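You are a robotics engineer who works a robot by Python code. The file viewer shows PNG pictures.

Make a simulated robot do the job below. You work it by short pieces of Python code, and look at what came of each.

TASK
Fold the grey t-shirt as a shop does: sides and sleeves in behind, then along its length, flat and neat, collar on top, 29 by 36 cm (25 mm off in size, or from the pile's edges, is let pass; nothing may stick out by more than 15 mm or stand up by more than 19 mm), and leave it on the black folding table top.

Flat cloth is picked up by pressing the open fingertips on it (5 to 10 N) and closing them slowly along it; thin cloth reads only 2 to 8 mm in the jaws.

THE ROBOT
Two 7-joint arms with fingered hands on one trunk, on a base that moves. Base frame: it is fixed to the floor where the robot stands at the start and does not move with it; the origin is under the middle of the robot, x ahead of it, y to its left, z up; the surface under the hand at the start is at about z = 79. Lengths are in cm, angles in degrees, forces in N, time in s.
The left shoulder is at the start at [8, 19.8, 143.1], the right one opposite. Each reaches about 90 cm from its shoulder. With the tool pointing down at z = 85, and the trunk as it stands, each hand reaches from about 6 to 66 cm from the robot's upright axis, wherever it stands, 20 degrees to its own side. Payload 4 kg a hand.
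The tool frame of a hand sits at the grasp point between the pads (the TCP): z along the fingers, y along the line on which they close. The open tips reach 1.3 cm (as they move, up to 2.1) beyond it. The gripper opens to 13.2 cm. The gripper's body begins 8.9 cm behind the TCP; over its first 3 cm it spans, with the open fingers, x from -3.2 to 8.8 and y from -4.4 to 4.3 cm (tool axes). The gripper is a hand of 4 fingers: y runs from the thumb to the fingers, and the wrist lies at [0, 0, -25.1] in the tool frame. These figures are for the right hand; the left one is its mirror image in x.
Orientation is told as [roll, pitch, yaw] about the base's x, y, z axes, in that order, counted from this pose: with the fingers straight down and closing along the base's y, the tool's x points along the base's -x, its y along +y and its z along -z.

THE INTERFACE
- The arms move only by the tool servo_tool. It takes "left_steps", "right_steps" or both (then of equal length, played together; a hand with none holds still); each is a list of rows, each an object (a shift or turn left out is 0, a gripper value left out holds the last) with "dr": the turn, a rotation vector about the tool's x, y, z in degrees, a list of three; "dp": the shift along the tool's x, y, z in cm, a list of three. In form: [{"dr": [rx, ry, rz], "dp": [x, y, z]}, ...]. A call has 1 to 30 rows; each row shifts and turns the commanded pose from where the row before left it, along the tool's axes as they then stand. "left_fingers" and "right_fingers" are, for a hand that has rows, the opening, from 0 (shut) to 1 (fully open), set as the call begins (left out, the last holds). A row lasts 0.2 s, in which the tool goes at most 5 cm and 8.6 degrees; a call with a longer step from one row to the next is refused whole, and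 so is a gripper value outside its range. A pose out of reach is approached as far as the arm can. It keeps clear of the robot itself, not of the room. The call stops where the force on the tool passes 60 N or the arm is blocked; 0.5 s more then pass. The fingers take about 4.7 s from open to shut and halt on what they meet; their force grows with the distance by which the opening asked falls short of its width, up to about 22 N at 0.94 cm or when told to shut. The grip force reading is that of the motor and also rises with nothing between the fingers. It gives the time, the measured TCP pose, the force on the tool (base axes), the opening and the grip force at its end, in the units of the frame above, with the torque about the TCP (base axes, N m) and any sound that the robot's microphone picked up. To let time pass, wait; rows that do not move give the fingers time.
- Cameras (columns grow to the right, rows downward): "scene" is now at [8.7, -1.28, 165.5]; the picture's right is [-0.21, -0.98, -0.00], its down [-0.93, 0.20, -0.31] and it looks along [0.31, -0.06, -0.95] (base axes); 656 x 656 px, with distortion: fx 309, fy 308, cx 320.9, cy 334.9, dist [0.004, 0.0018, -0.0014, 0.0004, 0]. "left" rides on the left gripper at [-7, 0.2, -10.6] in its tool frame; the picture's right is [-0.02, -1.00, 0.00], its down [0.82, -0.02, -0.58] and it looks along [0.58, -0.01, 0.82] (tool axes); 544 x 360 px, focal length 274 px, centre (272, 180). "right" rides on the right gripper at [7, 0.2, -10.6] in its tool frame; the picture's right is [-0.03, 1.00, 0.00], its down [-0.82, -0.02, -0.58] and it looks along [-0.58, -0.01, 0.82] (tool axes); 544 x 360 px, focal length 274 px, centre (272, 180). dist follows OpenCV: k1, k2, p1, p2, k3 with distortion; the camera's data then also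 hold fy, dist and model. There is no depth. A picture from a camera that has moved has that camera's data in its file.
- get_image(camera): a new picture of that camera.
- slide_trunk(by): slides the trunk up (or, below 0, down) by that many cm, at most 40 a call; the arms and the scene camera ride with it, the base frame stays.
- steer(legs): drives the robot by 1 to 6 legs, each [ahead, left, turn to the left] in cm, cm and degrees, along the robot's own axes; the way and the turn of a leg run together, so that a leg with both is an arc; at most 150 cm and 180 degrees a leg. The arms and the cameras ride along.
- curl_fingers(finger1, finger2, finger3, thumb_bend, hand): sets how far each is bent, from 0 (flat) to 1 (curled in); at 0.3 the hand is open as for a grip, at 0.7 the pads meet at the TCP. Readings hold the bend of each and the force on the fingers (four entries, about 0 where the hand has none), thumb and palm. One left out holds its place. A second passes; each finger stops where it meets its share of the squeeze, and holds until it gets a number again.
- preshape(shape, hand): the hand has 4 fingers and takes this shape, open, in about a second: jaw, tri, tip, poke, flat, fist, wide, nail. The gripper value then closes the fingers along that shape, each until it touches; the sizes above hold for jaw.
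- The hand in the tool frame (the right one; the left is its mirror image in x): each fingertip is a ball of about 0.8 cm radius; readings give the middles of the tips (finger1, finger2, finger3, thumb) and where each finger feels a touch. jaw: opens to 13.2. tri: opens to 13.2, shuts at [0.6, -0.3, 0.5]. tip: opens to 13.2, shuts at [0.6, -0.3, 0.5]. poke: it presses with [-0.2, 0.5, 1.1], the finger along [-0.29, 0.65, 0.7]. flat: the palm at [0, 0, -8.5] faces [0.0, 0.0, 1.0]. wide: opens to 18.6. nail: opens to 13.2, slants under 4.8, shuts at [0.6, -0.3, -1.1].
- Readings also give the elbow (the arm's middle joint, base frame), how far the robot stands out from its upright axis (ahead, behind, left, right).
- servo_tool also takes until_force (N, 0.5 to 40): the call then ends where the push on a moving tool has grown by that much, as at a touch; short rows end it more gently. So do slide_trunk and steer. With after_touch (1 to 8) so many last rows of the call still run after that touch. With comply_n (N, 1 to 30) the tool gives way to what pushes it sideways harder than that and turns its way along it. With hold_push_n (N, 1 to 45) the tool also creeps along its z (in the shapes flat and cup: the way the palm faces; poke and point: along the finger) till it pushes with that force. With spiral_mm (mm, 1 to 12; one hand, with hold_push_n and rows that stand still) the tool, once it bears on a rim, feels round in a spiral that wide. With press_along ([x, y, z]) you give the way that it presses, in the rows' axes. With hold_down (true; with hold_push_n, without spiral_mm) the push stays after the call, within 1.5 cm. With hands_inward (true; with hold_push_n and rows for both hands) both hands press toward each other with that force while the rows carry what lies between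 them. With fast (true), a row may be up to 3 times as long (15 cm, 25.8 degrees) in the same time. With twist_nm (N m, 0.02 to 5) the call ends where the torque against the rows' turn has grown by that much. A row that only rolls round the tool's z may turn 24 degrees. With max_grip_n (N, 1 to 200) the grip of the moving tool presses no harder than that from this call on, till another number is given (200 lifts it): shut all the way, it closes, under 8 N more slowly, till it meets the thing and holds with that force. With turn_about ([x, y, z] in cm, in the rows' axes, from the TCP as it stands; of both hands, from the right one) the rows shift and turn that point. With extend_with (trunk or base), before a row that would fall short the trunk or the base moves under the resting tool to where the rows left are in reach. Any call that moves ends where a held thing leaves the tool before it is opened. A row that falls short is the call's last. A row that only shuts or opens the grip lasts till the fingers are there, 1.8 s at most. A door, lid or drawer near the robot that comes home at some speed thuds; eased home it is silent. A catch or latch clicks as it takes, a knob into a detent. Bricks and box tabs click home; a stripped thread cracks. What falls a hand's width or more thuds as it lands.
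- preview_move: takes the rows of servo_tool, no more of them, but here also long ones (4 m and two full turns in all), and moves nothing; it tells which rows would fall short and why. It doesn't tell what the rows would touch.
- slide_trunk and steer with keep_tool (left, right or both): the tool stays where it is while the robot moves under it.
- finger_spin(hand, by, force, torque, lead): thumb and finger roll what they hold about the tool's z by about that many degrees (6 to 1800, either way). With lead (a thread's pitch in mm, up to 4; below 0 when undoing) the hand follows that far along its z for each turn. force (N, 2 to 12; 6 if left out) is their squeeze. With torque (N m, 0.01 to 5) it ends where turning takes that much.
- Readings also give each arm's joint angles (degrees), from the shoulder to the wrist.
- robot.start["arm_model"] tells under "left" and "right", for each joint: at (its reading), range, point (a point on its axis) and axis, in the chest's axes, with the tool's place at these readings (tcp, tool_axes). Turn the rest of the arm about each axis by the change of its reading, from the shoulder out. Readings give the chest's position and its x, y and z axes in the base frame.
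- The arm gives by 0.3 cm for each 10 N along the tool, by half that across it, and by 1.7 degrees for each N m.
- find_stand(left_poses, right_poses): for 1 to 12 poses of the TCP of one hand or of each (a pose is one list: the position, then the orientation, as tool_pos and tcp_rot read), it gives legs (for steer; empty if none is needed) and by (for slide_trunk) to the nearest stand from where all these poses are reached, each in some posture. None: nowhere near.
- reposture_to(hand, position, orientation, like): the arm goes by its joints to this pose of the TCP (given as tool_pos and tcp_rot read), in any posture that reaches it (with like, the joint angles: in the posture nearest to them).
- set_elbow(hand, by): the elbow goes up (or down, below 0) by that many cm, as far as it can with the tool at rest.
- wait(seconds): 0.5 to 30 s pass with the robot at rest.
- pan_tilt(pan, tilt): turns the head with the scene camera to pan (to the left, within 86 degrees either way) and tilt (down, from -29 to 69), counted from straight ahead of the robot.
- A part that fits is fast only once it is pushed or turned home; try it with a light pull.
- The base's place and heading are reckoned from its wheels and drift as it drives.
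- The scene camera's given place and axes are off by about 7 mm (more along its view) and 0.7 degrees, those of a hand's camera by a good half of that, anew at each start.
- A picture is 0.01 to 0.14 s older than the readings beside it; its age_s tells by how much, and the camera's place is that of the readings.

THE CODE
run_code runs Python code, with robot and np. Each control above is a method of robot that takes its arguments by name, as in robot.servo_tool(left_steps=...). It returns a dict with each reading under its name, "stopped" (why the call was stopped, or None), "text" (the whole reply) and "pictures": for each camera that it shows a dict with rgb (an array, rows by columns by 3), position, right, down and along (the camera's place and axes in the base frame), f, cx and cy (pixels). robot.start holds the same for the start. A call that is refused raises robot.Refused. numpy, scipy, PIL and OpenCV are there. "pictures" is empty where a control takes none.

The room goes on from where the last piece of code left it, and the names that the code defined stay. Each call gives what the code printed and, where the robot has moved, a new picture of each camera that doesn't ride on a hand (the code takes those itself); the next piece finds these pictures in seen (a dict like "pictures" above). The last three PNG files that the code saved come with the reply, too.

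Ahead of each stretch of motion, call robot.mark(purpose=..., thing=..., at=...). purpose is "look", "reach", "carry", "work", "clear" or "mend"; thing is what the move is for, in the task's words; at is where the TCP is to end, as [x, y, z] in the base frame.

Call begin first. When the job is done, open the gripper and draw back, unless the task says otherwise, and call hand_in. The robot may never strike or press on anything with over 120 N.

Request:
begin()

```text
The code runs in /workdir/runs/start0.
time: 0.0
left_tool_pos: [63.58, -0.73, 109.97]
left_tcp_rot: [0.0, 0.0, 0.0]
left_force: [0.0, 0.0, 0.0]
left_torque: [0.0, 0.0, 0.0]
left_gripper_width: 13.19
left_grip_force: 0.1
left_shape: jaw
left_bend: [0.3, 0.3, 0.3, 0.3]
left_finger forces: [0.0, 0.1, 0.1, 0.0, 0.1, 0.0]
left_fingertips: [[-1.73, 7.38, 0.52], [1.75, 7.38, 0.47], [1.79, -7.4, 0.5], [-1.8, -7.4, 0.45]]
left_joint angles: [-20.2, 49.2, 12.9, 49.5, 122.0, 145.3, -127.8]
left_elbow: [35.4, 9.6, 127.4]
right_tool_pos: [29.32, -35.4, 98.65]
right_tcp_rot: [0.0, 0.1, 0.0]
right_force: [0.0, 0.0, 0.0]
right_torque: [0.0, 0.0, 0.0]
right_gripper_width: 13.19
right_grip_force: 0.0
right_shape: jaw
right_bend: [0.3, 0.3, 0.3, 0.3]
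right_finger forces: [0.0, 0.0, 0.0, 0.0, 0.1, 0.0]
right_fingertips: [[1.76, 7.3, 0.46], [-1.8, 7.42, 0.59], [-1.82, -7.43, 0.56], [1.81, -7.34, 0.5]]
right_joint angles: [36.4, -38.2, 51.6, 101.5, 64.4, -153.1, -62.0]
right_elbow: [5.6, -18.0, 114.4]
trunk travel left (down, up): [-84.0, 0.0]
robot x, y, heading: [-0.22, 0.16, 0.1]
stands out: [73.0, 28.0, 28.0, 44.0]
chest position: [0.31, -0.12, 143.04]
chest axes: [[1.0, 0.0, -0.0022], [0.0, 1.0, 0.0009], [0.0022, -0.0009, 1.0]]
head pan, tilt: [-12.0, 71.7]
at 0 s; pictures: scene
```

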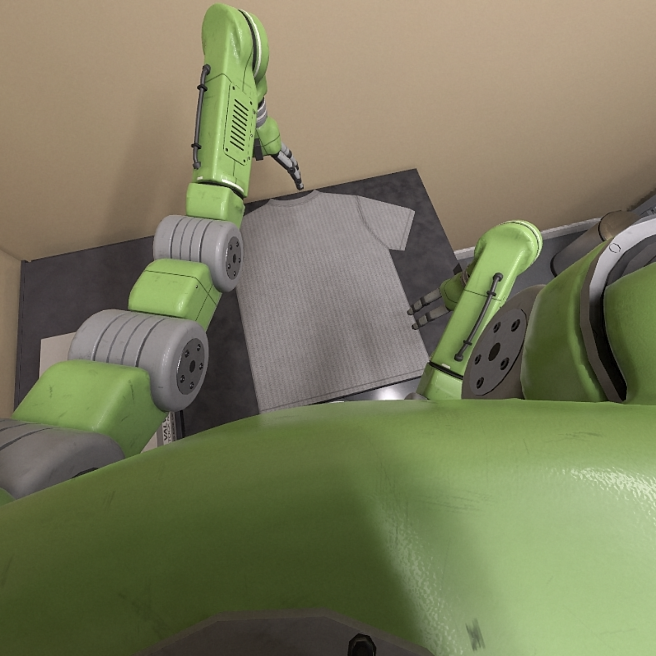

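```python
import numpy as np, cv2, json
from PIL import Image
print(robot.start.keys())
print(robot.start['arm_model'])
P={}
for c in ['scene','left','right']:
    r=robot.get_image(camera=c)
    p=r['pictures'][c]; P[c]=p
    print(c,{k:v for k,v in p.items() if k!='rgb'})
    im=Image.fromarray(p['rgb'])
    im=im.resize((im.width*2,im.height*2),Image.LANCZOS); im.save(f'{c}0.png')
```

```text
dict_keys(['stopped', 'text', 'time', 'left_tool_pos', 'left_tcp_rot', 'left_force', 'left_torque', 'left_gripper_width', 'left_grip_force', 'left_shape', 'left_bend', 'left_finger forces', 'left_fingertips', 'left_joint angles', 'left_elbow', 'right_tool_pos', 'right_tcp_rot', 'right_force', 'right_torque', 'right_gripper_width', 'right_grip_force', 'right_shape', 'right_bend', 'right_finger forces', 'right_fingertips', 'right_joint angles', 'right_elbow', 'trunk travel left (down, up)', 'robot x, y, heading', 'stands out', 'chest position', 'chest axes', 'head pan, tilt', 'pictures', 'arm_model'])
{'left': {'at': [-20.24, 49.16, 12.88, 49.54, 122.0, 145.25, -127.77], 'range': [[-107.0, 107.0], [-66.0, 124.0], [-26.0, 95.0], [2.0, 147.0], [-164.0, 164.0], [-164.0, 164.0], [-172.0, 172.0]], 'point': [[7.67, 19.89, 10.02], [7.69, 19.88, 0.01], [19.63, 15.47, -10.94], [35.15, 9.75, -15.59], [44.91, 6.15, -15.33], [62.99, -0.51, -7.65], [63.02, -0.52, -14.65]], 'axis': [[-0.0022, 0.0009, 1.0], [-0.3459, -0.9383, 0.0001], [-0.3459, -0.9383, 0.0001], [-0.3459, -0.9383, 0.0001], [-0.8717, 0.3213, -0.3699], [-0.5322, 0.6852, 0.4972], [-0.0042, 0.0011, 1.0]], 'slides': [False, False, False, False, False, False, False], 'tcp': [63.1, -0.54, -32.79], 'tool_axes': [[-1.0, 0.0004, -0.0042], [0.0004, 1.0, -0.0011], [0.0042, -0.0011, -1.0]]}, 'right': {'at': [36.38, -38.25, 51.57, 101.5, 64.41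, -153.08, -61.96], 'range': [[-107.0, 107.0], [-66.0, 124.0], [-26.0, 95.0], [2.0, 147.0], [-164.0, 164.0], [-164.0, 164.0], [-172.0, 172.0]], 'point': [[7.67, -19.62, 10.05], [7.69, -19.63, 0.05], [-0.65, -13.47, -13.16], [5.32, -17.86, -28.66], [13.67, -24.01, -27.81], [28.81, -35.17, -19.06], [28.83, -35.19, -26.06]], 'axis': [[0.0022, -0.0009, -1.0], [-0.5931, -0.8051, -0.0006], [-0.5931, -0.8051, -0.0006], [-0.5931, -0.8051, -0.0006], [0.7298, -0.5379, 0.4219], [0.4088, -0.7652, -0.4973], [0.0032, -0.002, -1.0]], 'slides': [False, False, False, False, False, False, False], 'tcp': [28.89, -35.22, -44.19], 'tool_axes': [[-1.0, -0.0001, -0.0032], [-0.0001, 1.0, -0.002], [0.0032, -0.002, -1.0]]}}
scene {'position': array([  8.7 ,  -1.28, 165.5 ]), 'right': array([-2.085e-01, -9.780e-01, -4.000e-04]), 'down': array([-0.9291,  0.1982, -0.3123]), 'along': array([ 0.3055, -0.0647, -0.95  ]), 'f': 309.0, 'cx': 320.9, 'cy': 334.9, 'fy': 308.0, 'dist': array([ 0.004 ,  0.0018, -0.0014,  0.0004,  0.    ]), 'model': 'radial', 'age_s': 0.033}
left {'position': array([ 70.58,  -0.63, 120.66]), 'right': array([ 0.0246, -0.9997, -0.0019]), 'down': array([-0.8151, -0.0211,  0.579 ]), 'along': array([-0.5789, -0.0127, -0.8153]), 'f': 273.5, 'cx': 272.0, 'cy': 180.0, 'age_s': 0.05}
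right {'position': array([ 22.4 , -35.26, 109.27]), 'right': array([2.560e-02, 9.997e-01, 7.000e-04]), 'down': array([ 0.8176, -0.0213,  0.5754]), 'along': array([ 0.5752, -0.0142, -0.8179]), 'f': 273.5, 'cx': 272.0, 'cy': 180.0, 'age_s': 0.048}
at 0 s; pictures: scene0.png, left0.png, right0.png
```

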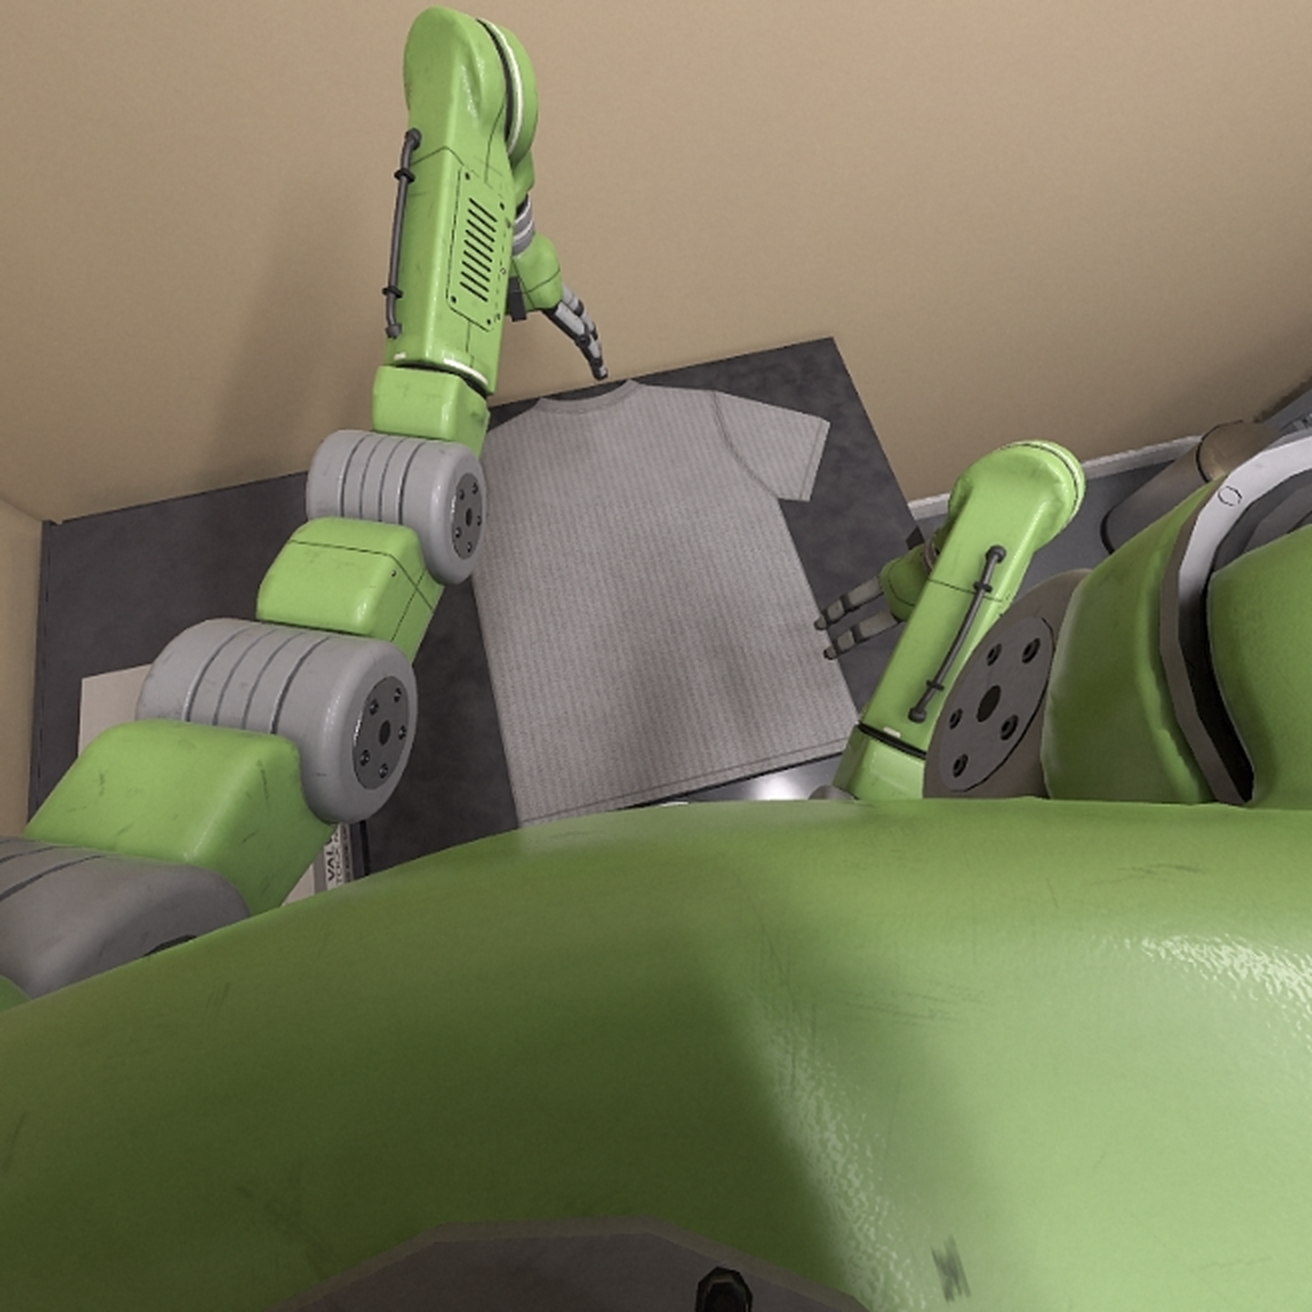

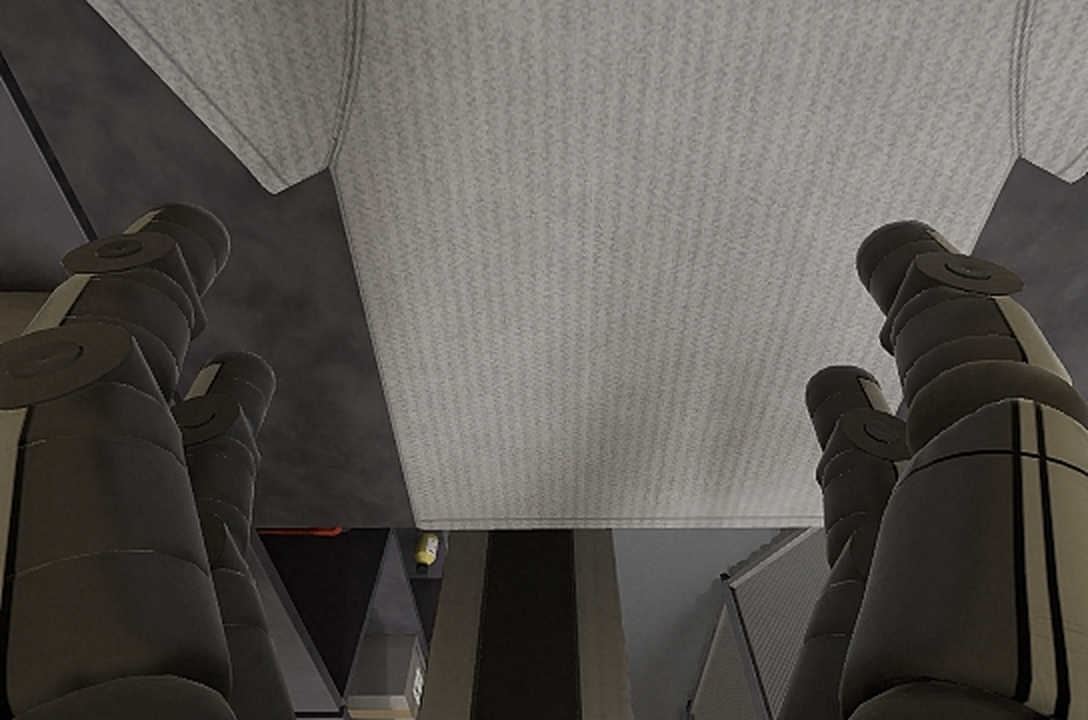

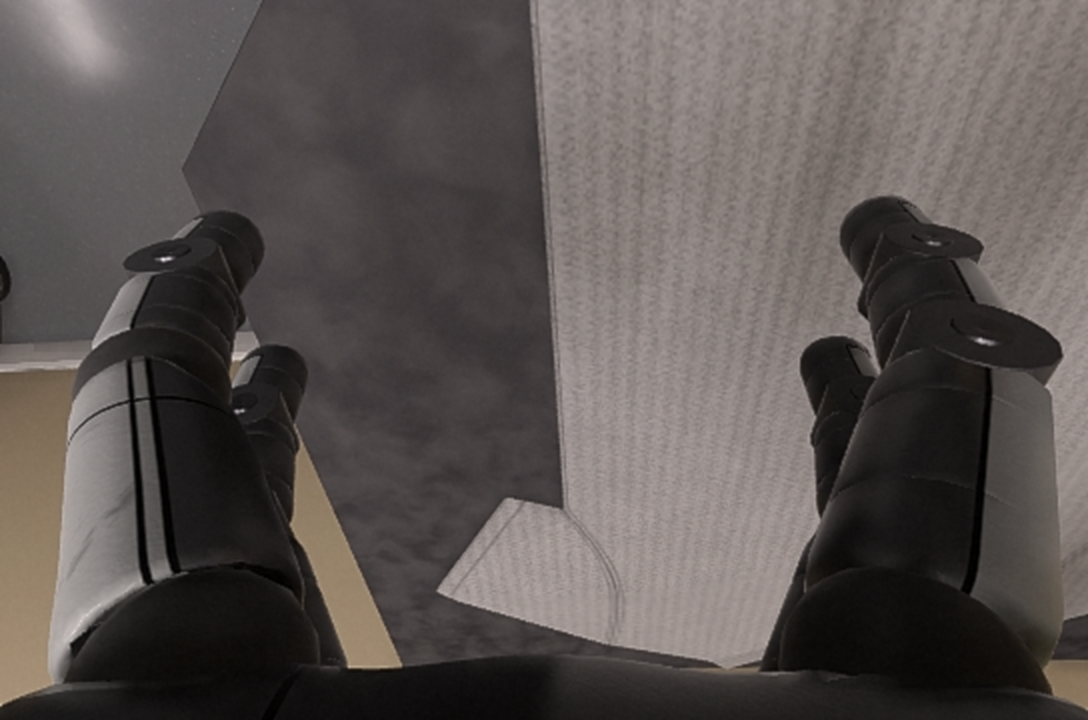

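```python
def proj(p,X):
    X=np.asarray(X,float); d=X-p['position']
    x=d@p['right']; y=d@p['down']; z=d@p['along']
    z=np.where(z<1e-3,np.nan,z)
    a=x/z;b=y/z
    if 'dist' in p:
        k1,k2,p1,p2,k3=p['dist']; r2=a*a+b*b
        s=1+k1*r2+k2*r2**2+k3*r2**3
        a,b=a*s+2*p1*a*b+p2*(r2+2*a*a), b*s+p1*(r2+2*b*b)+2*p2*a*b
    return np.stack([p['cx']+p['f']*a,p['cy']+p.get('fy',p['f'])*b],-1)
def ray(p,u,v):
    a=(u-p['cx'])/p['f']; b=(v-p['cy'])/p.get('fy',p['f'])
    if 'dist' in p:
        q=cv2.undistortPoints(np.array([[[a,b]]],float),np.eye(3),np.array(p['dist'],float))[0,0]; a,b=q
    d=a*p['right']+b*p['down']+p['along']; return d/np.linalg.norm(d)
def onz(p,u,v,z=79.):
    d=ray(p,u,v); t=(z-p['position'][2])/d[2]; return p['position']+t*d
def tri(obs):
    A=np.zeros((3,3));b=np.zeros(3)
    for p,u,v in obs:
        d=ray(p,u,v); M=np.eye(3)-np.outer(d,d); A+=M; b+=M@p['position']
    X=np.linalg.solve(A,b)
    return X,[np.round(proj(p,X)-[u,v],1) for p,u,v in obs]
def top(p,z=79.,xr=(0,100),yr=(-65,75),s=8,name=None,grid=True,gain=1.0):
    xs=np.arange(xr[1],xr[0],-1/s); ys=np.arange(yr[1],yr[0],-1/s)
    Y,X=np.meshgrid(ys,xs)
    uv=proj(p,np.stack([X,Y,np.full_like(X,z)],-1)); uv=np.nan_to_num(uv,nan=-10).astype(np.float32)
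    im=cv2.remap(np.ascontiguousarray(p['rgb']),uv[...,0],uv[...,1],cv2.INTER_CUBIC)
    im=np.clip(im*gain,0,255).astype(np.uint8)
    if grid:
        o=im.copy()
        for x in range(int(np.ceil(xr[0]/10)*10),int(xr[1])+1,10):
            r=int(round((xr[1]-x)*s)); cv2.line(o,(0,r),(o.shape[1],r),(0,255,255),1)
        for y in range(int(np.ceil(yr[0]/10)*10),int(yr[1])+1,10):
            c=int(round((yr[1]-y)*s)); cv2.line(o,(c,0),(c,o.shape[0]),(0,255,255),1)
        im=cv2.addWeighted(o,0.3,im,0.7,0)
        for x in range(int(np.ceil(xr[0]/10)*10),int(xr[1])+1,10):
            r=int(round((xr[1]-x)*s)); cv2.putText(im,str(x),(2,r-2),0,0.45,(255,255,0),1)
        for y in range(int(np.ceil(yr[0]/10)*10),int(yr[1])+1,10):
            c=int(round((yr[1]-y)*s)); cv2.putText(im,str(y),(c+2,12),0,0.45,(255,255,0),1)
    if name: Image.fromarray(im).save(name)
    return im
for c in P: top(P[c],name=f'top_{c}.png',yr=(-65,95))
S,L,R=P['scene'],P['left'],P['right']
print('R armpit',tri([(S,778/2,498/2),(R,564/2,510/2),(L,1020/2,157/2)]))
print('R sleeve low',tri([(S,809/2,500/2),(R,509/2,498/2),(L,1073/2,184/2)]))
print('R sleeve up',tri([(S,829/2,421/2),(R,437/2,592/2)]))
```

```text
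R armpit (array([ 60.22445951, -34.93250556,  79.05160564]), [array([0.6, 0.9]), array([-2.5,  4.6]), array([-6.8,  0.3])])
R sleeve low (array([ 58.51046724, -39.54930007,  79.33408541]), [array([0.6, 1.3]), array([-2.9,  5.8]), array([-7.5, -0.1])])
R sleeve up (array([ 74.81201804, -48.12470434,  76.7542954 ]), [array([-1.2,  0.8]), array([-2. ,  1.3])])
at 0 s; pictures: top_scene.png, top_left.png, top_right.png
```

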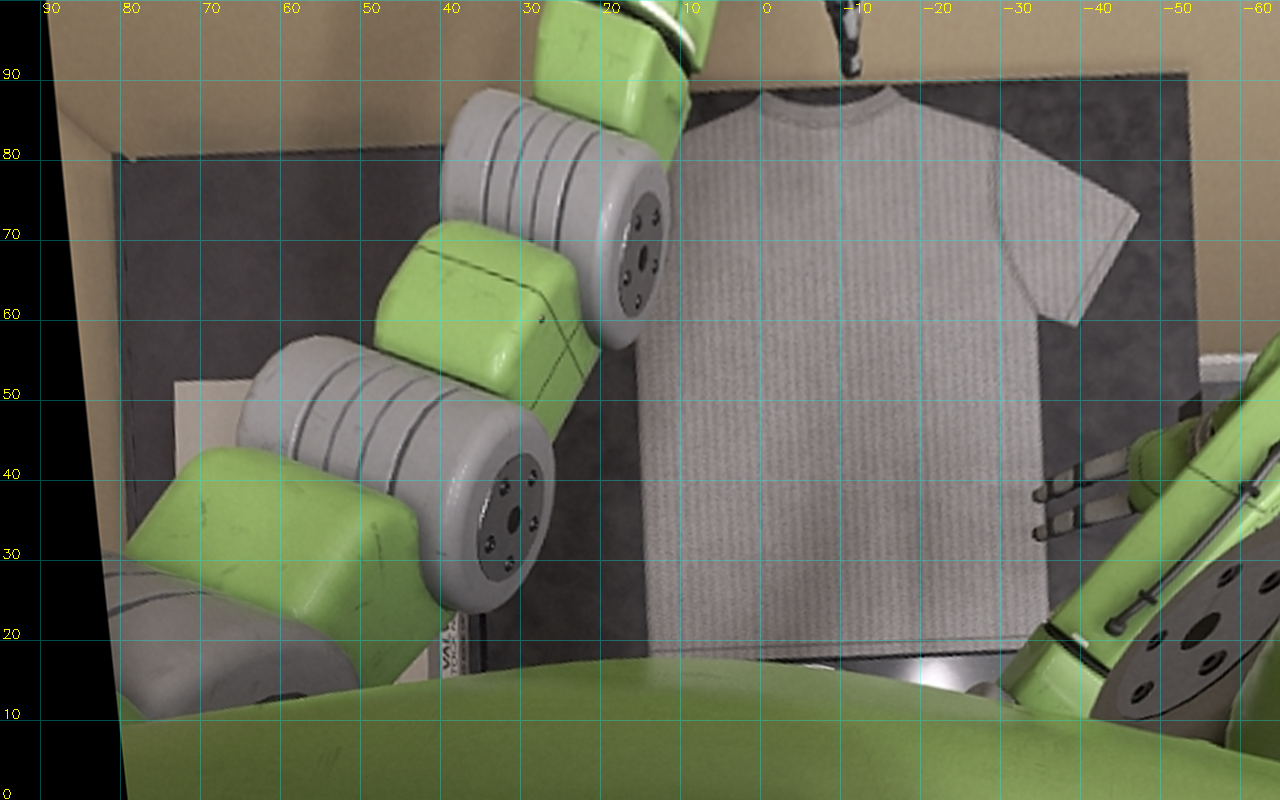

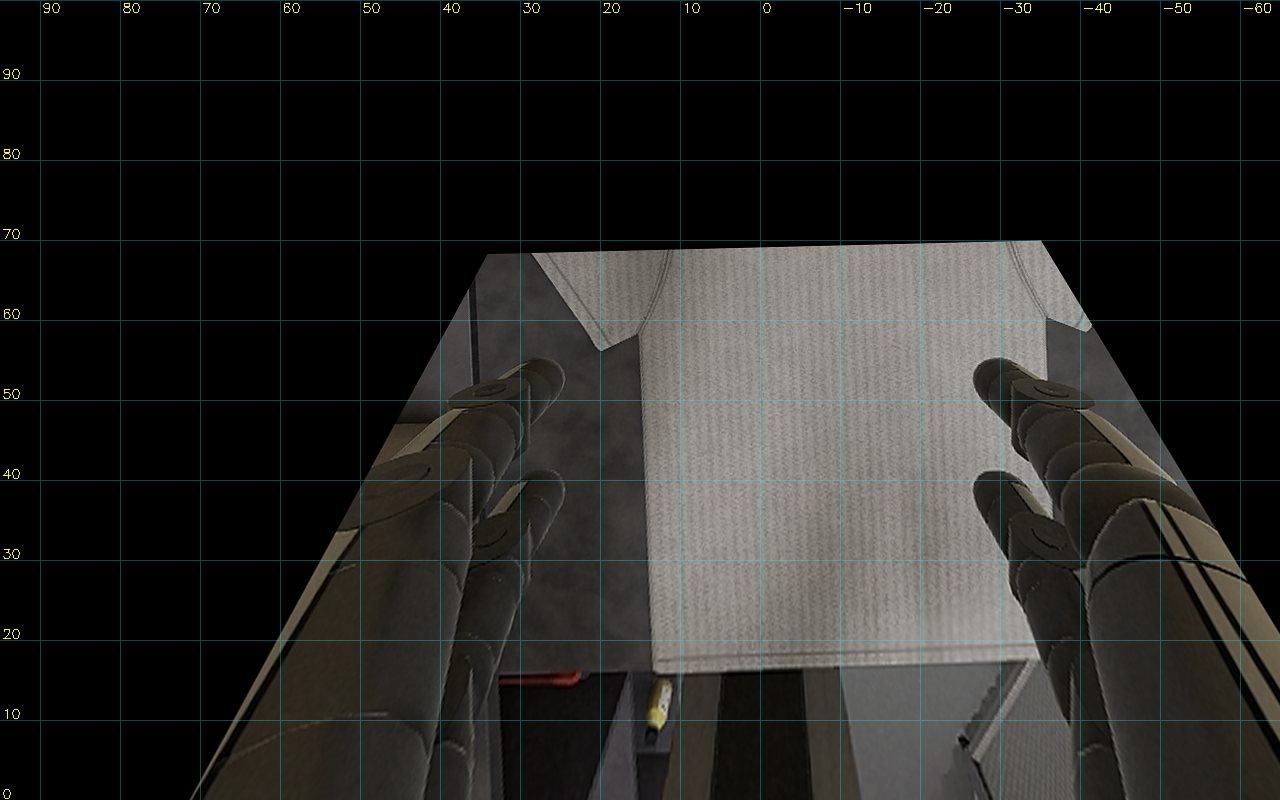

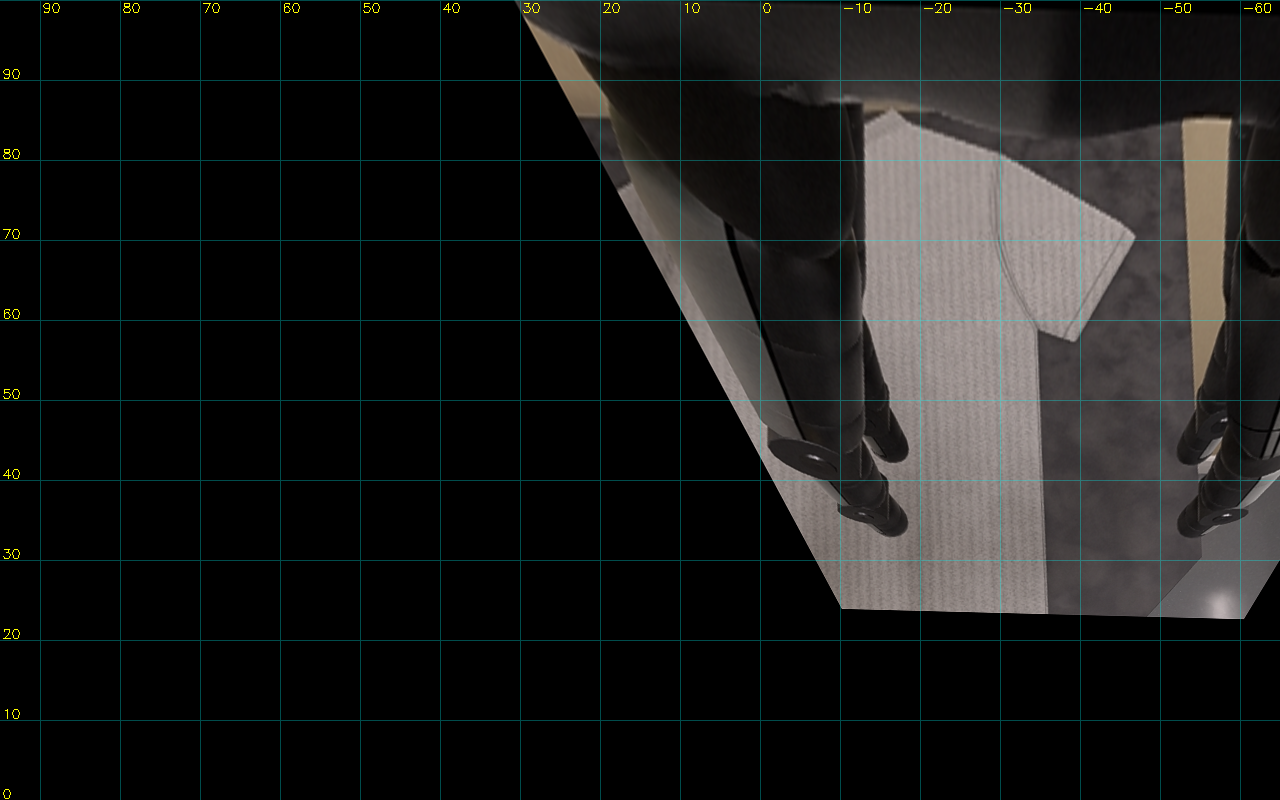

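```python
def crop(p,box,s,name,gain=1):
    im=Image.fromarray(np.clip(p['rgb']*float(gain),0,255).astype(np.uint8)).crop(box); im=im.resize((im.width*s,im.height*s),Image.LANCZOS); im.save(name)
crop(S,(230,160,470,280),5,'a.png')
crop(L,(100,240,450,360),4,'b.png',1.8)
crop(S,(130,330,480,460),4,'c.png',1.4)
print('baseboard',onz(S,915/2,520/2,0),onz(S,1150/2,468/2,0),onz(R,0,372/2,0))
print('mesh',onz(L,725/2,580/2,0),onz(L,815/2,530/2,0),onz(L,690/2,710/2,0))
print('left stuff',onz(L,345/2,705/2,0),onz(L,420/2,580/2,0),onz(L,300/2,530/2,79))
print('bin',onz(S,1110/2,540/2,0))
```

```text
baseboard [  91.71876021 -104.23950928    0.        ] [  93.83855624 -182.27103739    0.        ] [  99.36291602 -172.03975288    0.        ]
mesh [-115.3767128  -73.470455     0.       ] [-84.92199895 -98.20126973   0.        ] [-225.79994028  -80.02507401    0.        ]
left stuff [-225.26522898   90.03035558    0.        ] [-118.55894228   41.96112833    0.        ] [15.21813786 27.38450467 79.        ]
bin [  72.72924822 -159.03610823    0.        ]
at 0 s; pictures: a.png, b.png, c.png
```

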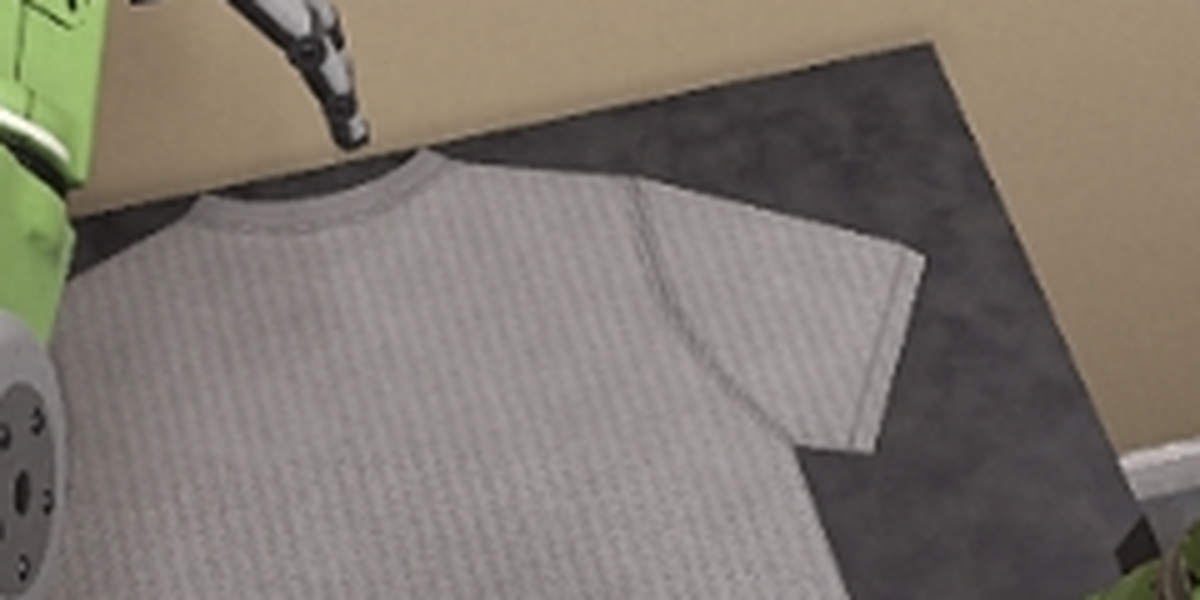

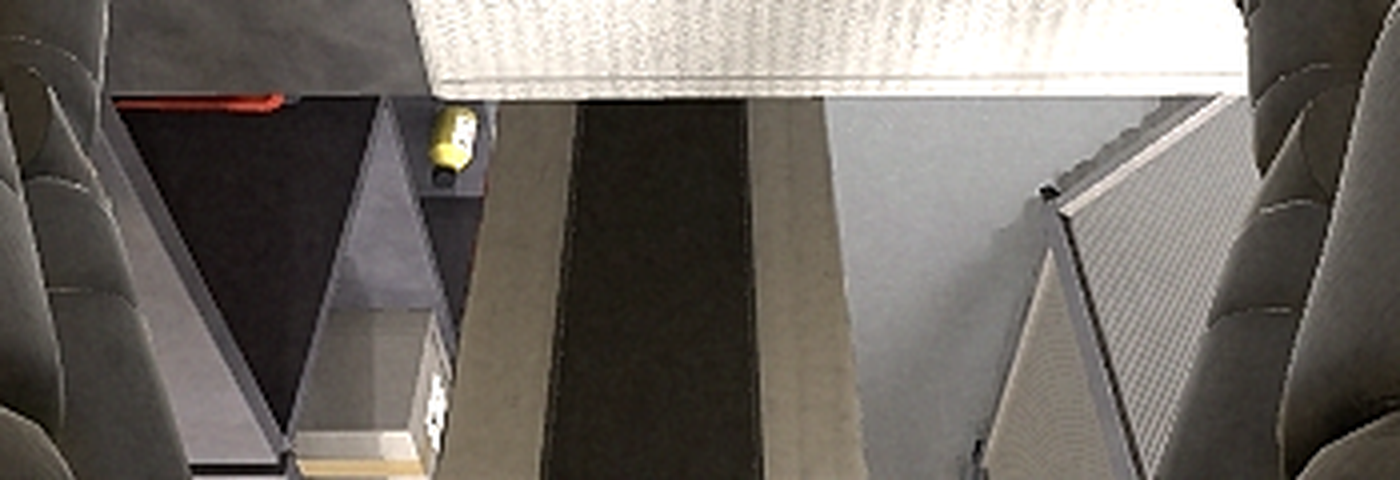

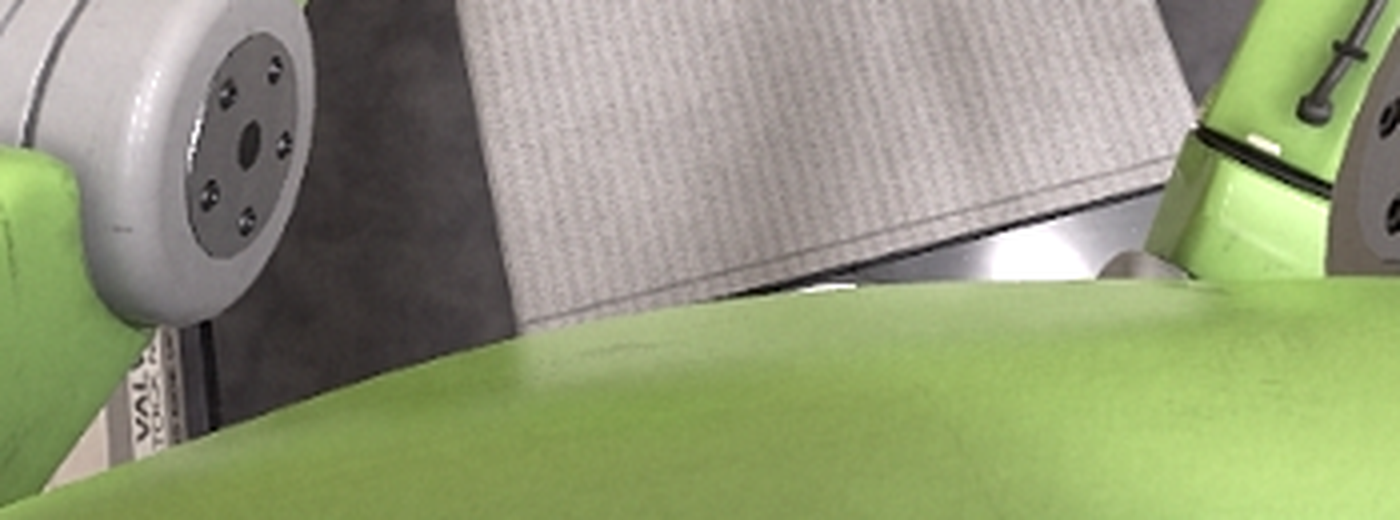

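```python
from scipy.spatial.transform import Rotation as Rot, Slerp
from scipy.optimize import least_squares
R0=np.diag([-1.,1,-1])
def RM(rpy): return Rot.from_euler('xyz',rpy,degrees=True).as_matrix()@R0
def RPY(M): return Rot.from_matrix(M@R0).as_euler('xyz',degrees=True)
AM=robot.start['arm_model']
def fk(h,q):
    m=AM[h]; Rr=np.eye(3); t=np.zeros(3); pts=[]
    for i in range(7):
        p=np.array(m['point'][i]); a=np.array(m['axis'][i]); a=a/np.linalg.norm(a)
        pts.append(Rr@p+t)
        Ri=Rot.from_rotvec(a*np.radians(q[i]-m['at'][i])).as_matrix()
        t=Rr@(p-Ri@p)+t; Rr=Rr@Ri
    return Rr@np.array(m['tcp'])+t, Rr@np.array(m['tool_axes']).T, np.array(pts)
def ik(h,pos,M,chest=(0.3,-0.1,143),head=0,q0=None,w=0.002):
    m=AM[h]; rg=np.array(m['range']); Rc=Rot.from_euler('z',head,degrees=True).as_matrix()
    pl=Rc.T@(np.array(pos)-chest); Ml=Rc.T@M
    q0=np.array(m['at'] if q0 is None else q0,float); q0=np.clip(q0,rg[:,0]+2.1,rg[:,1]-2.1)
    def f(q):
        p,Rr,_=fk(h,q); return np.r_[p-pl,Rot.from_matrix(Rr@Ml.T).as_rotvec()*30,w*(q-q0)]
    s=least_squares(f,q0,bounds=(rg[:,0]+2,rg[:,1]-2))
    e=f(s.x); pts=fk(h,s.x)[2]@Rc.T+chest
    return s.x,np.linalg.norm(e[:6]),pts
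np.set_printoptions(precision=2,suppress=True,linewidth=160)
for h in ['left','right']:
    print(fk(h,[0,0,0,0,0,0,0])[2], fk(h,[0,0,0,0,0,0,0])[0])
def fs(**k):
    r=robot.find_stand(**k); return r['text']
print(fs(left_poses=[[84,2,81,0,-40,0]],right_poses=[[84,-20,81,0,40,180]]))
print(fs(left_poses=[[84,2,81,0,0,0]],right_poses=[[84,-20,81,0,0,0]]))
print(fs(left_poses=[[84,2,81,0,-25,0]],right_poses=[[84,-20,81,0,-25,0]]))
print(fs(left_poses=[[71,-44,81,0,-25,-30],[70,-4,81,0,-25,0]],right_poses=[[21,-34,81,0,0,0],[21,-17,81,0,0,0]]))
print(fs(right_poses=[[71,-44,81,0,-25,0],[70,-4,81,0,-25,0]],left_poses=[[21,-34,81,0,0,0],[21,-17,81,0,0,0]]))
```

```text
[[  7.67  19.89  10.02]
 [  7.69  19.88   0.01]
 [  7.73  19.86 -16.78]
 [ 11.37  19.84 -33.57]
 [  7.79  19.83 -43.34]
 [  7.83  19.81 -64.08]
 [  7.84  19.8  -71.08]] [  7.88  19.78 -89.22]
[[  7.67 -19.62  10.05]
 [  7.69 -19.63   0.05]
 [  7.73 -19.64 -16.74]
 [ 11.36 -19.66 -33.53]
 [  7.78 -19.67 -43.3 ]
 [  7.83 -19.69 -64.05]
 [  7.84 -19.7  -71.05]] [  7.88 -19.71 -89.18]
legs: [[15.0, -7.5, 0.0]]
by: -20.0
legs: None
by: None
legs: [[15.0, -7.5, 0.0]]
by: -30.0
legs: [[15.0, -22.5, 0.0], [0.0, 0.0, -15.0]]
by: -20.0
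legs: [[15.0, -22.5, 0.0], [0.0, 0.0, 30.0]]
by: 0.0
at 0 s; pictures: scene
```

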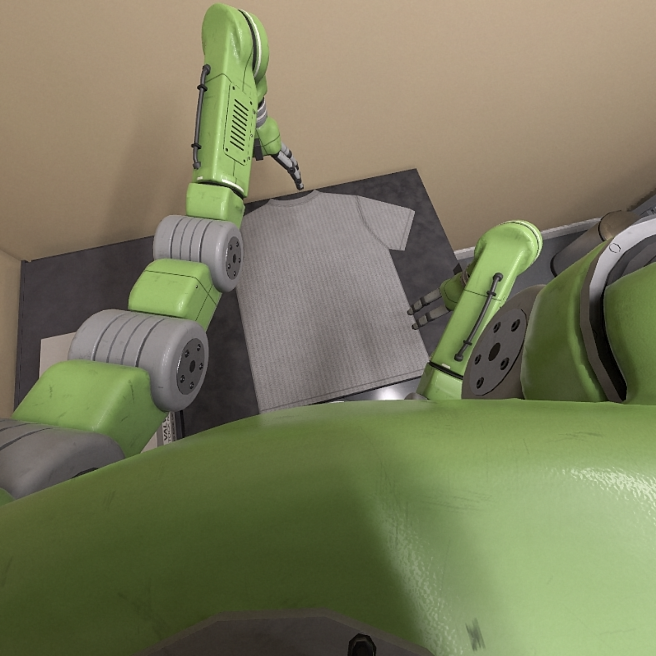

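```python
for x in [66,70,74,78,80,82,84]:
    print(x,fs(left_poses=[[x,2,81,0,0,0]],right_poses=[[x,-20,81,0,0,0]]).replace('\n',' '))
for p in [-5,-10,-15,-20,-30,-45]:
    print('pitch',p,fs(left_poses=[[84,2,81,0,p,0]],right_poses=[[84,-20,81,0,p,0]]).replace('\n',' '))
print(fs(right_poses=[[20,-130,81,0,0,0]]))
print(fs(left_poses=[[20,100,101,0,0,0]]))
```

```text
66 legs: [[15.0, -7.5, 0.0]] by: -10.0
70 legs: [[15.0, -7.5, 0.0]] by: -20.0
74 legs: [[15.0, -7.5, 0.0]] by: -40.0
78 legs: [[15.0, -7.5, 0.0]] by: -40.0
80 legs: [[15.0, -7.5, 0.0]] by: -40.0
82 legs: None by: None
84 legs: None by: None
pitch -5 legs: None by: None
pitch -10 legs: [[15.0, -7.5, 0.0]] by: -40.0
pitch -15 legs: [[15.0, -7.5, 0.0]] by: -40.0
pitch -20 legs: [[15.0, -7.5, 0.0]] by: -40.0
pitch -30 legs: [[15.0, -7.5, 0.0]] by: -30.0
pitch -45 legs: [[15.0, -7.5, 0.0]] by: -20.0
legs: [[0.0, -67.5, 0.0]]
by: -10.0
legs: None
by: None
at 0 s; pictures: scene
```

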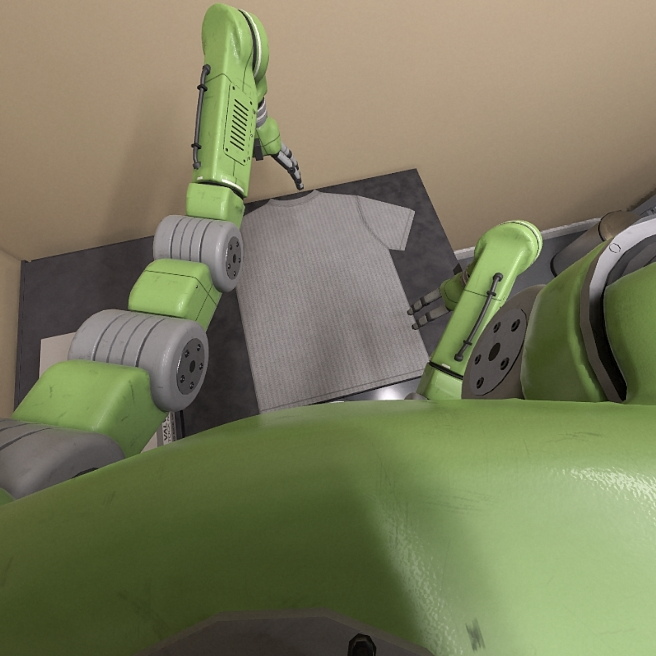

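```python
print(fs(left_poses=[[76,10,81,0,0,0]],right_poses=[[76,-10,81,0,0,0]]))
print(fs(left_poses=[[76,18,81,0,0,0]],right_poses=[[76,-2,81,0,0,0]]))
print(fs(left_poses=[[68,23,81,0,0,0],[69,-12,83,0,-20,0]],right_poses=[[20,10,81,0,0,0],[20,-3,83,0,0,0],[20,4,88,0,0,0]]))
print(fs(left_poses=[[68,23,81,0,0,0],[69,-12,83,0,0,0]],right_poses=[[20,10,81,0,0,0],[20,-3,83,0,0,0],[20,4,88,0,0,0]]))
print(fs(right_poses=[[68,23,81,0,0,0],[69,-12,83,0,0,0]],left_poses=[[20,10,81,0,0,0],[20,-3,83,0,0,0],[20,4,88,0,0,0]]))
def test(ch,hd,poses):
    print('stand',ch,hd)
    for h,ps in poses.items():
        q=None
        for p in ps:
            q,e,pts=ik(h,p[:3],RM(p[3:]),np.array(ch,float),hd,q)
            print('  ',h,p,'err %.2f'%e,np.round(q),'elb',np.round(pts[3]),'wr',np.round(pts[5]))
poses={'left':[[67,22,81,0,0,2],[68,5,98,0,-10,2],[68,-11,83,0,-20,2]],'right':[[20,9,81,0,0,2],[20,3,88,0,0,2],[20,-3,83,0,0,2]]}
test((10,0,133),0,poses); test((12,-3,130),-10,poses); test((14,-3,128),0,poses)
```

```text
legs: [[15.0, -7.5, 0.0], [0.0, 0.0, 15.0]]
by: -30.0
legs: [[15.0, -7.5, 0.0], [0.0, 0.0, 15.0]]
by: -40.0
legs: [[15.0, -7.5, 0.0]]
by: -20.0
legs: [[15.0, -7.5, 0.0]]
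by: -20.0
legs: None
by: None
stand (10, 0, 133) 0
   left [67, 22, 81, 0, 0, 2] err 0.00 [   2.   24.    8.   67.  138.  122. -133.] elb [ 36.  21. 105.] wr [ 67.  22. 106.]
   left [68, 5, 98, 0, -10, 2] err 0.00 [ -18.   18.   33.   71.  115.  149. -133.] elb [ 37.  13. 109.] wr [ 64.   5. 123.]
   left [68, -11, 83, 0, -20, 2] err 0.00 [-37.  29.  10.  57. 139.  95. -79.] elb [ 35.   7. 107.] wr [ 59. -11. 107.]
   right [20, 9, 81, 0, 0, 2] err 0.00 [ -86.  -36.   51.   85.   44. -125.   38.] elb [ 18. -22. 104.] wr [ 20.   9. 106.]
   right [20, 3, 88, 0, 0, 2] err 0.00 [ -84.  -54.   64.   99.   52. -138.   45.] elb [ 17. -27. 107.] wr [ 20.   3. 113.]
   right [20, -3, 83, 0, 0, 2] err 0.00 [ -82.  -60.   50.  108.   42. -121.   32.] elb [ 16. -33. 108.] wr [ 20.  -3. 108.]
stand (12, -3, 130) -10
   left [67, 22, 81, 0, 0, 2] err 0.00 [  19.   11.   16.   80.  128.  137. -149.] elb [ 37.  17. 100.] wr [ 67.  22. 106.]
   left [68, 5, 98, 0, -10, 2] err 0.00 [  -4.   -2.   59.   70.  104.  162. -148.] elb [ 38.  11. 107.] wr [ 64.   5. 123.]
   left [68, -11, 83, 0, -20, 2] err 0.00 [-26.   6.  31.  69. 133. 109. -88.] elb [ 35.   7. 102.] wr [ 59. -11. 107.]
   right [20, 9, 81, 0, 0, 2] err 0.00 [ -93.  -30.   56.   78.   48. -132.   39.] elb [ 17. -21. 102.] wr [ 20.   9. 106.]
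   right [20, 3, 88, 0, 0, 2] err 0.00 [ -92.  -50.   74.   88.   58. -145.   48.] elb [ 16. -26. 105.] wr [ 20.   3. 113.]
   right [20, -3, 83, 0, 0, 2] err 0.00 [ -90.  -57.   60.  101.   48. -131.   35.] elb [ 15. -33. 104.] wr [ 20.  -3. 108.]
stand (14, -3, 128) 0
   left [67, 22, 81, 0, 0, 2] err 0.00 [   6.   13.   19.   78.  125.  142. -150.] elb [37. 19. 99.] wr [ 67.  22. 106.]
   left [68, 5, 98, 0, -10, 2] err 0.00 [ -16.    1.   63.   63.  104.  162. -146.] elb [ 38.  12. 107.] wr [ 64.   5. 123.]
   left [68, -11, 83, 0, -20, 2] err 0.00 [-37.   9.  33.  64. 132. 110. -89.] elb [ 35.   7. 102.] wr [ 59. -11. 107.]
   right [20, 9, 81, 0, 0, 2] err 0.00 [ -93.  -36.   64.   78.   50. -134.   51.] elb [ 22. -21. 101.] wr [ 20.   9. 106.]
   right [20, 3, 88, 0, 0, 2] err 0.00 [ -94.  -57.   81.   88.   59. -146.   61.] elb [ 22. -27. 105.] wr [ 20.   3. 113.]
   right [20, -3, 83, 0, 0, 2] err 0.00 [ -95.  -64.   66.  102.   48. -132.   51.] elb [ 23. -33. 104.] wr [ 20.  -3. 108.]
at 0 s; pictures: scene
```

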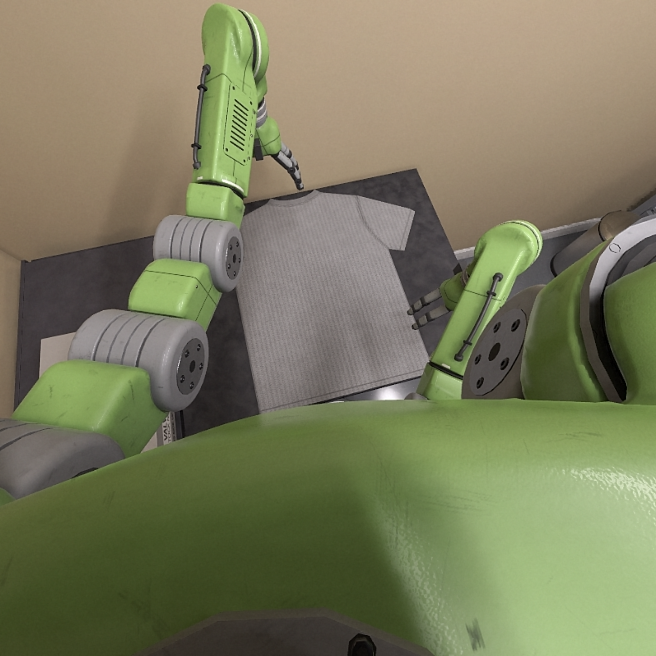

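```python
st=robot.start
def tipsW(r,h):
    M=RM(r[h+'_tcp_rot']); return np.array(r[h+'_fingertips'])@M.T+np.array(r[h+'_tool_pos'])
def overlay(p,Xs,s=3,box=None,name='o.png',gain=1.5,rad=0.8):
    im=cv2.resize(np.clip(p['rgb']*float(gain),0,255).astype(np.uint8),None,fx=s,fy=s,interpolation=cv2.INTER_CUBIC)
    for X in Xs:
        d=X-p['position']; d/=np.linalg.norm(d); a=np.cross(d,[0.3,0.5,0.8]); a/=np.linalg.norm(a); b=np.cross(d,a)
        t=np.linspace(0,2*np.pi,40)[:,None]
        uv=proj(p,X+rad*(np.cos(t)*a+np.sin(t)*b))
        if np.isfinite(uv).all(): cv2.polylines(im,[np.round((uv+0.5)*s-0.5).astype(np.int32)],True,(255,0,0),1)
    if box: im=im[box[1]*s:box[3]*s,box[0]*s:box[2]*s]
    Image.fromarray(im).save(name)
overlay(L,tipsW(st,'left'),3,(40,70,500,240),'a.png',2)
overlay(R,tipsW(st,'right'),3,(40,70,500,240),'b.png',2)
overlay(S,np.r_[tipsW(st,'left'),tipsW(st,'right')],6,(270,150,470,350),'c.png',1.2)
```

```text
at 0 s; pictures: a.png, b.png, c.png
```

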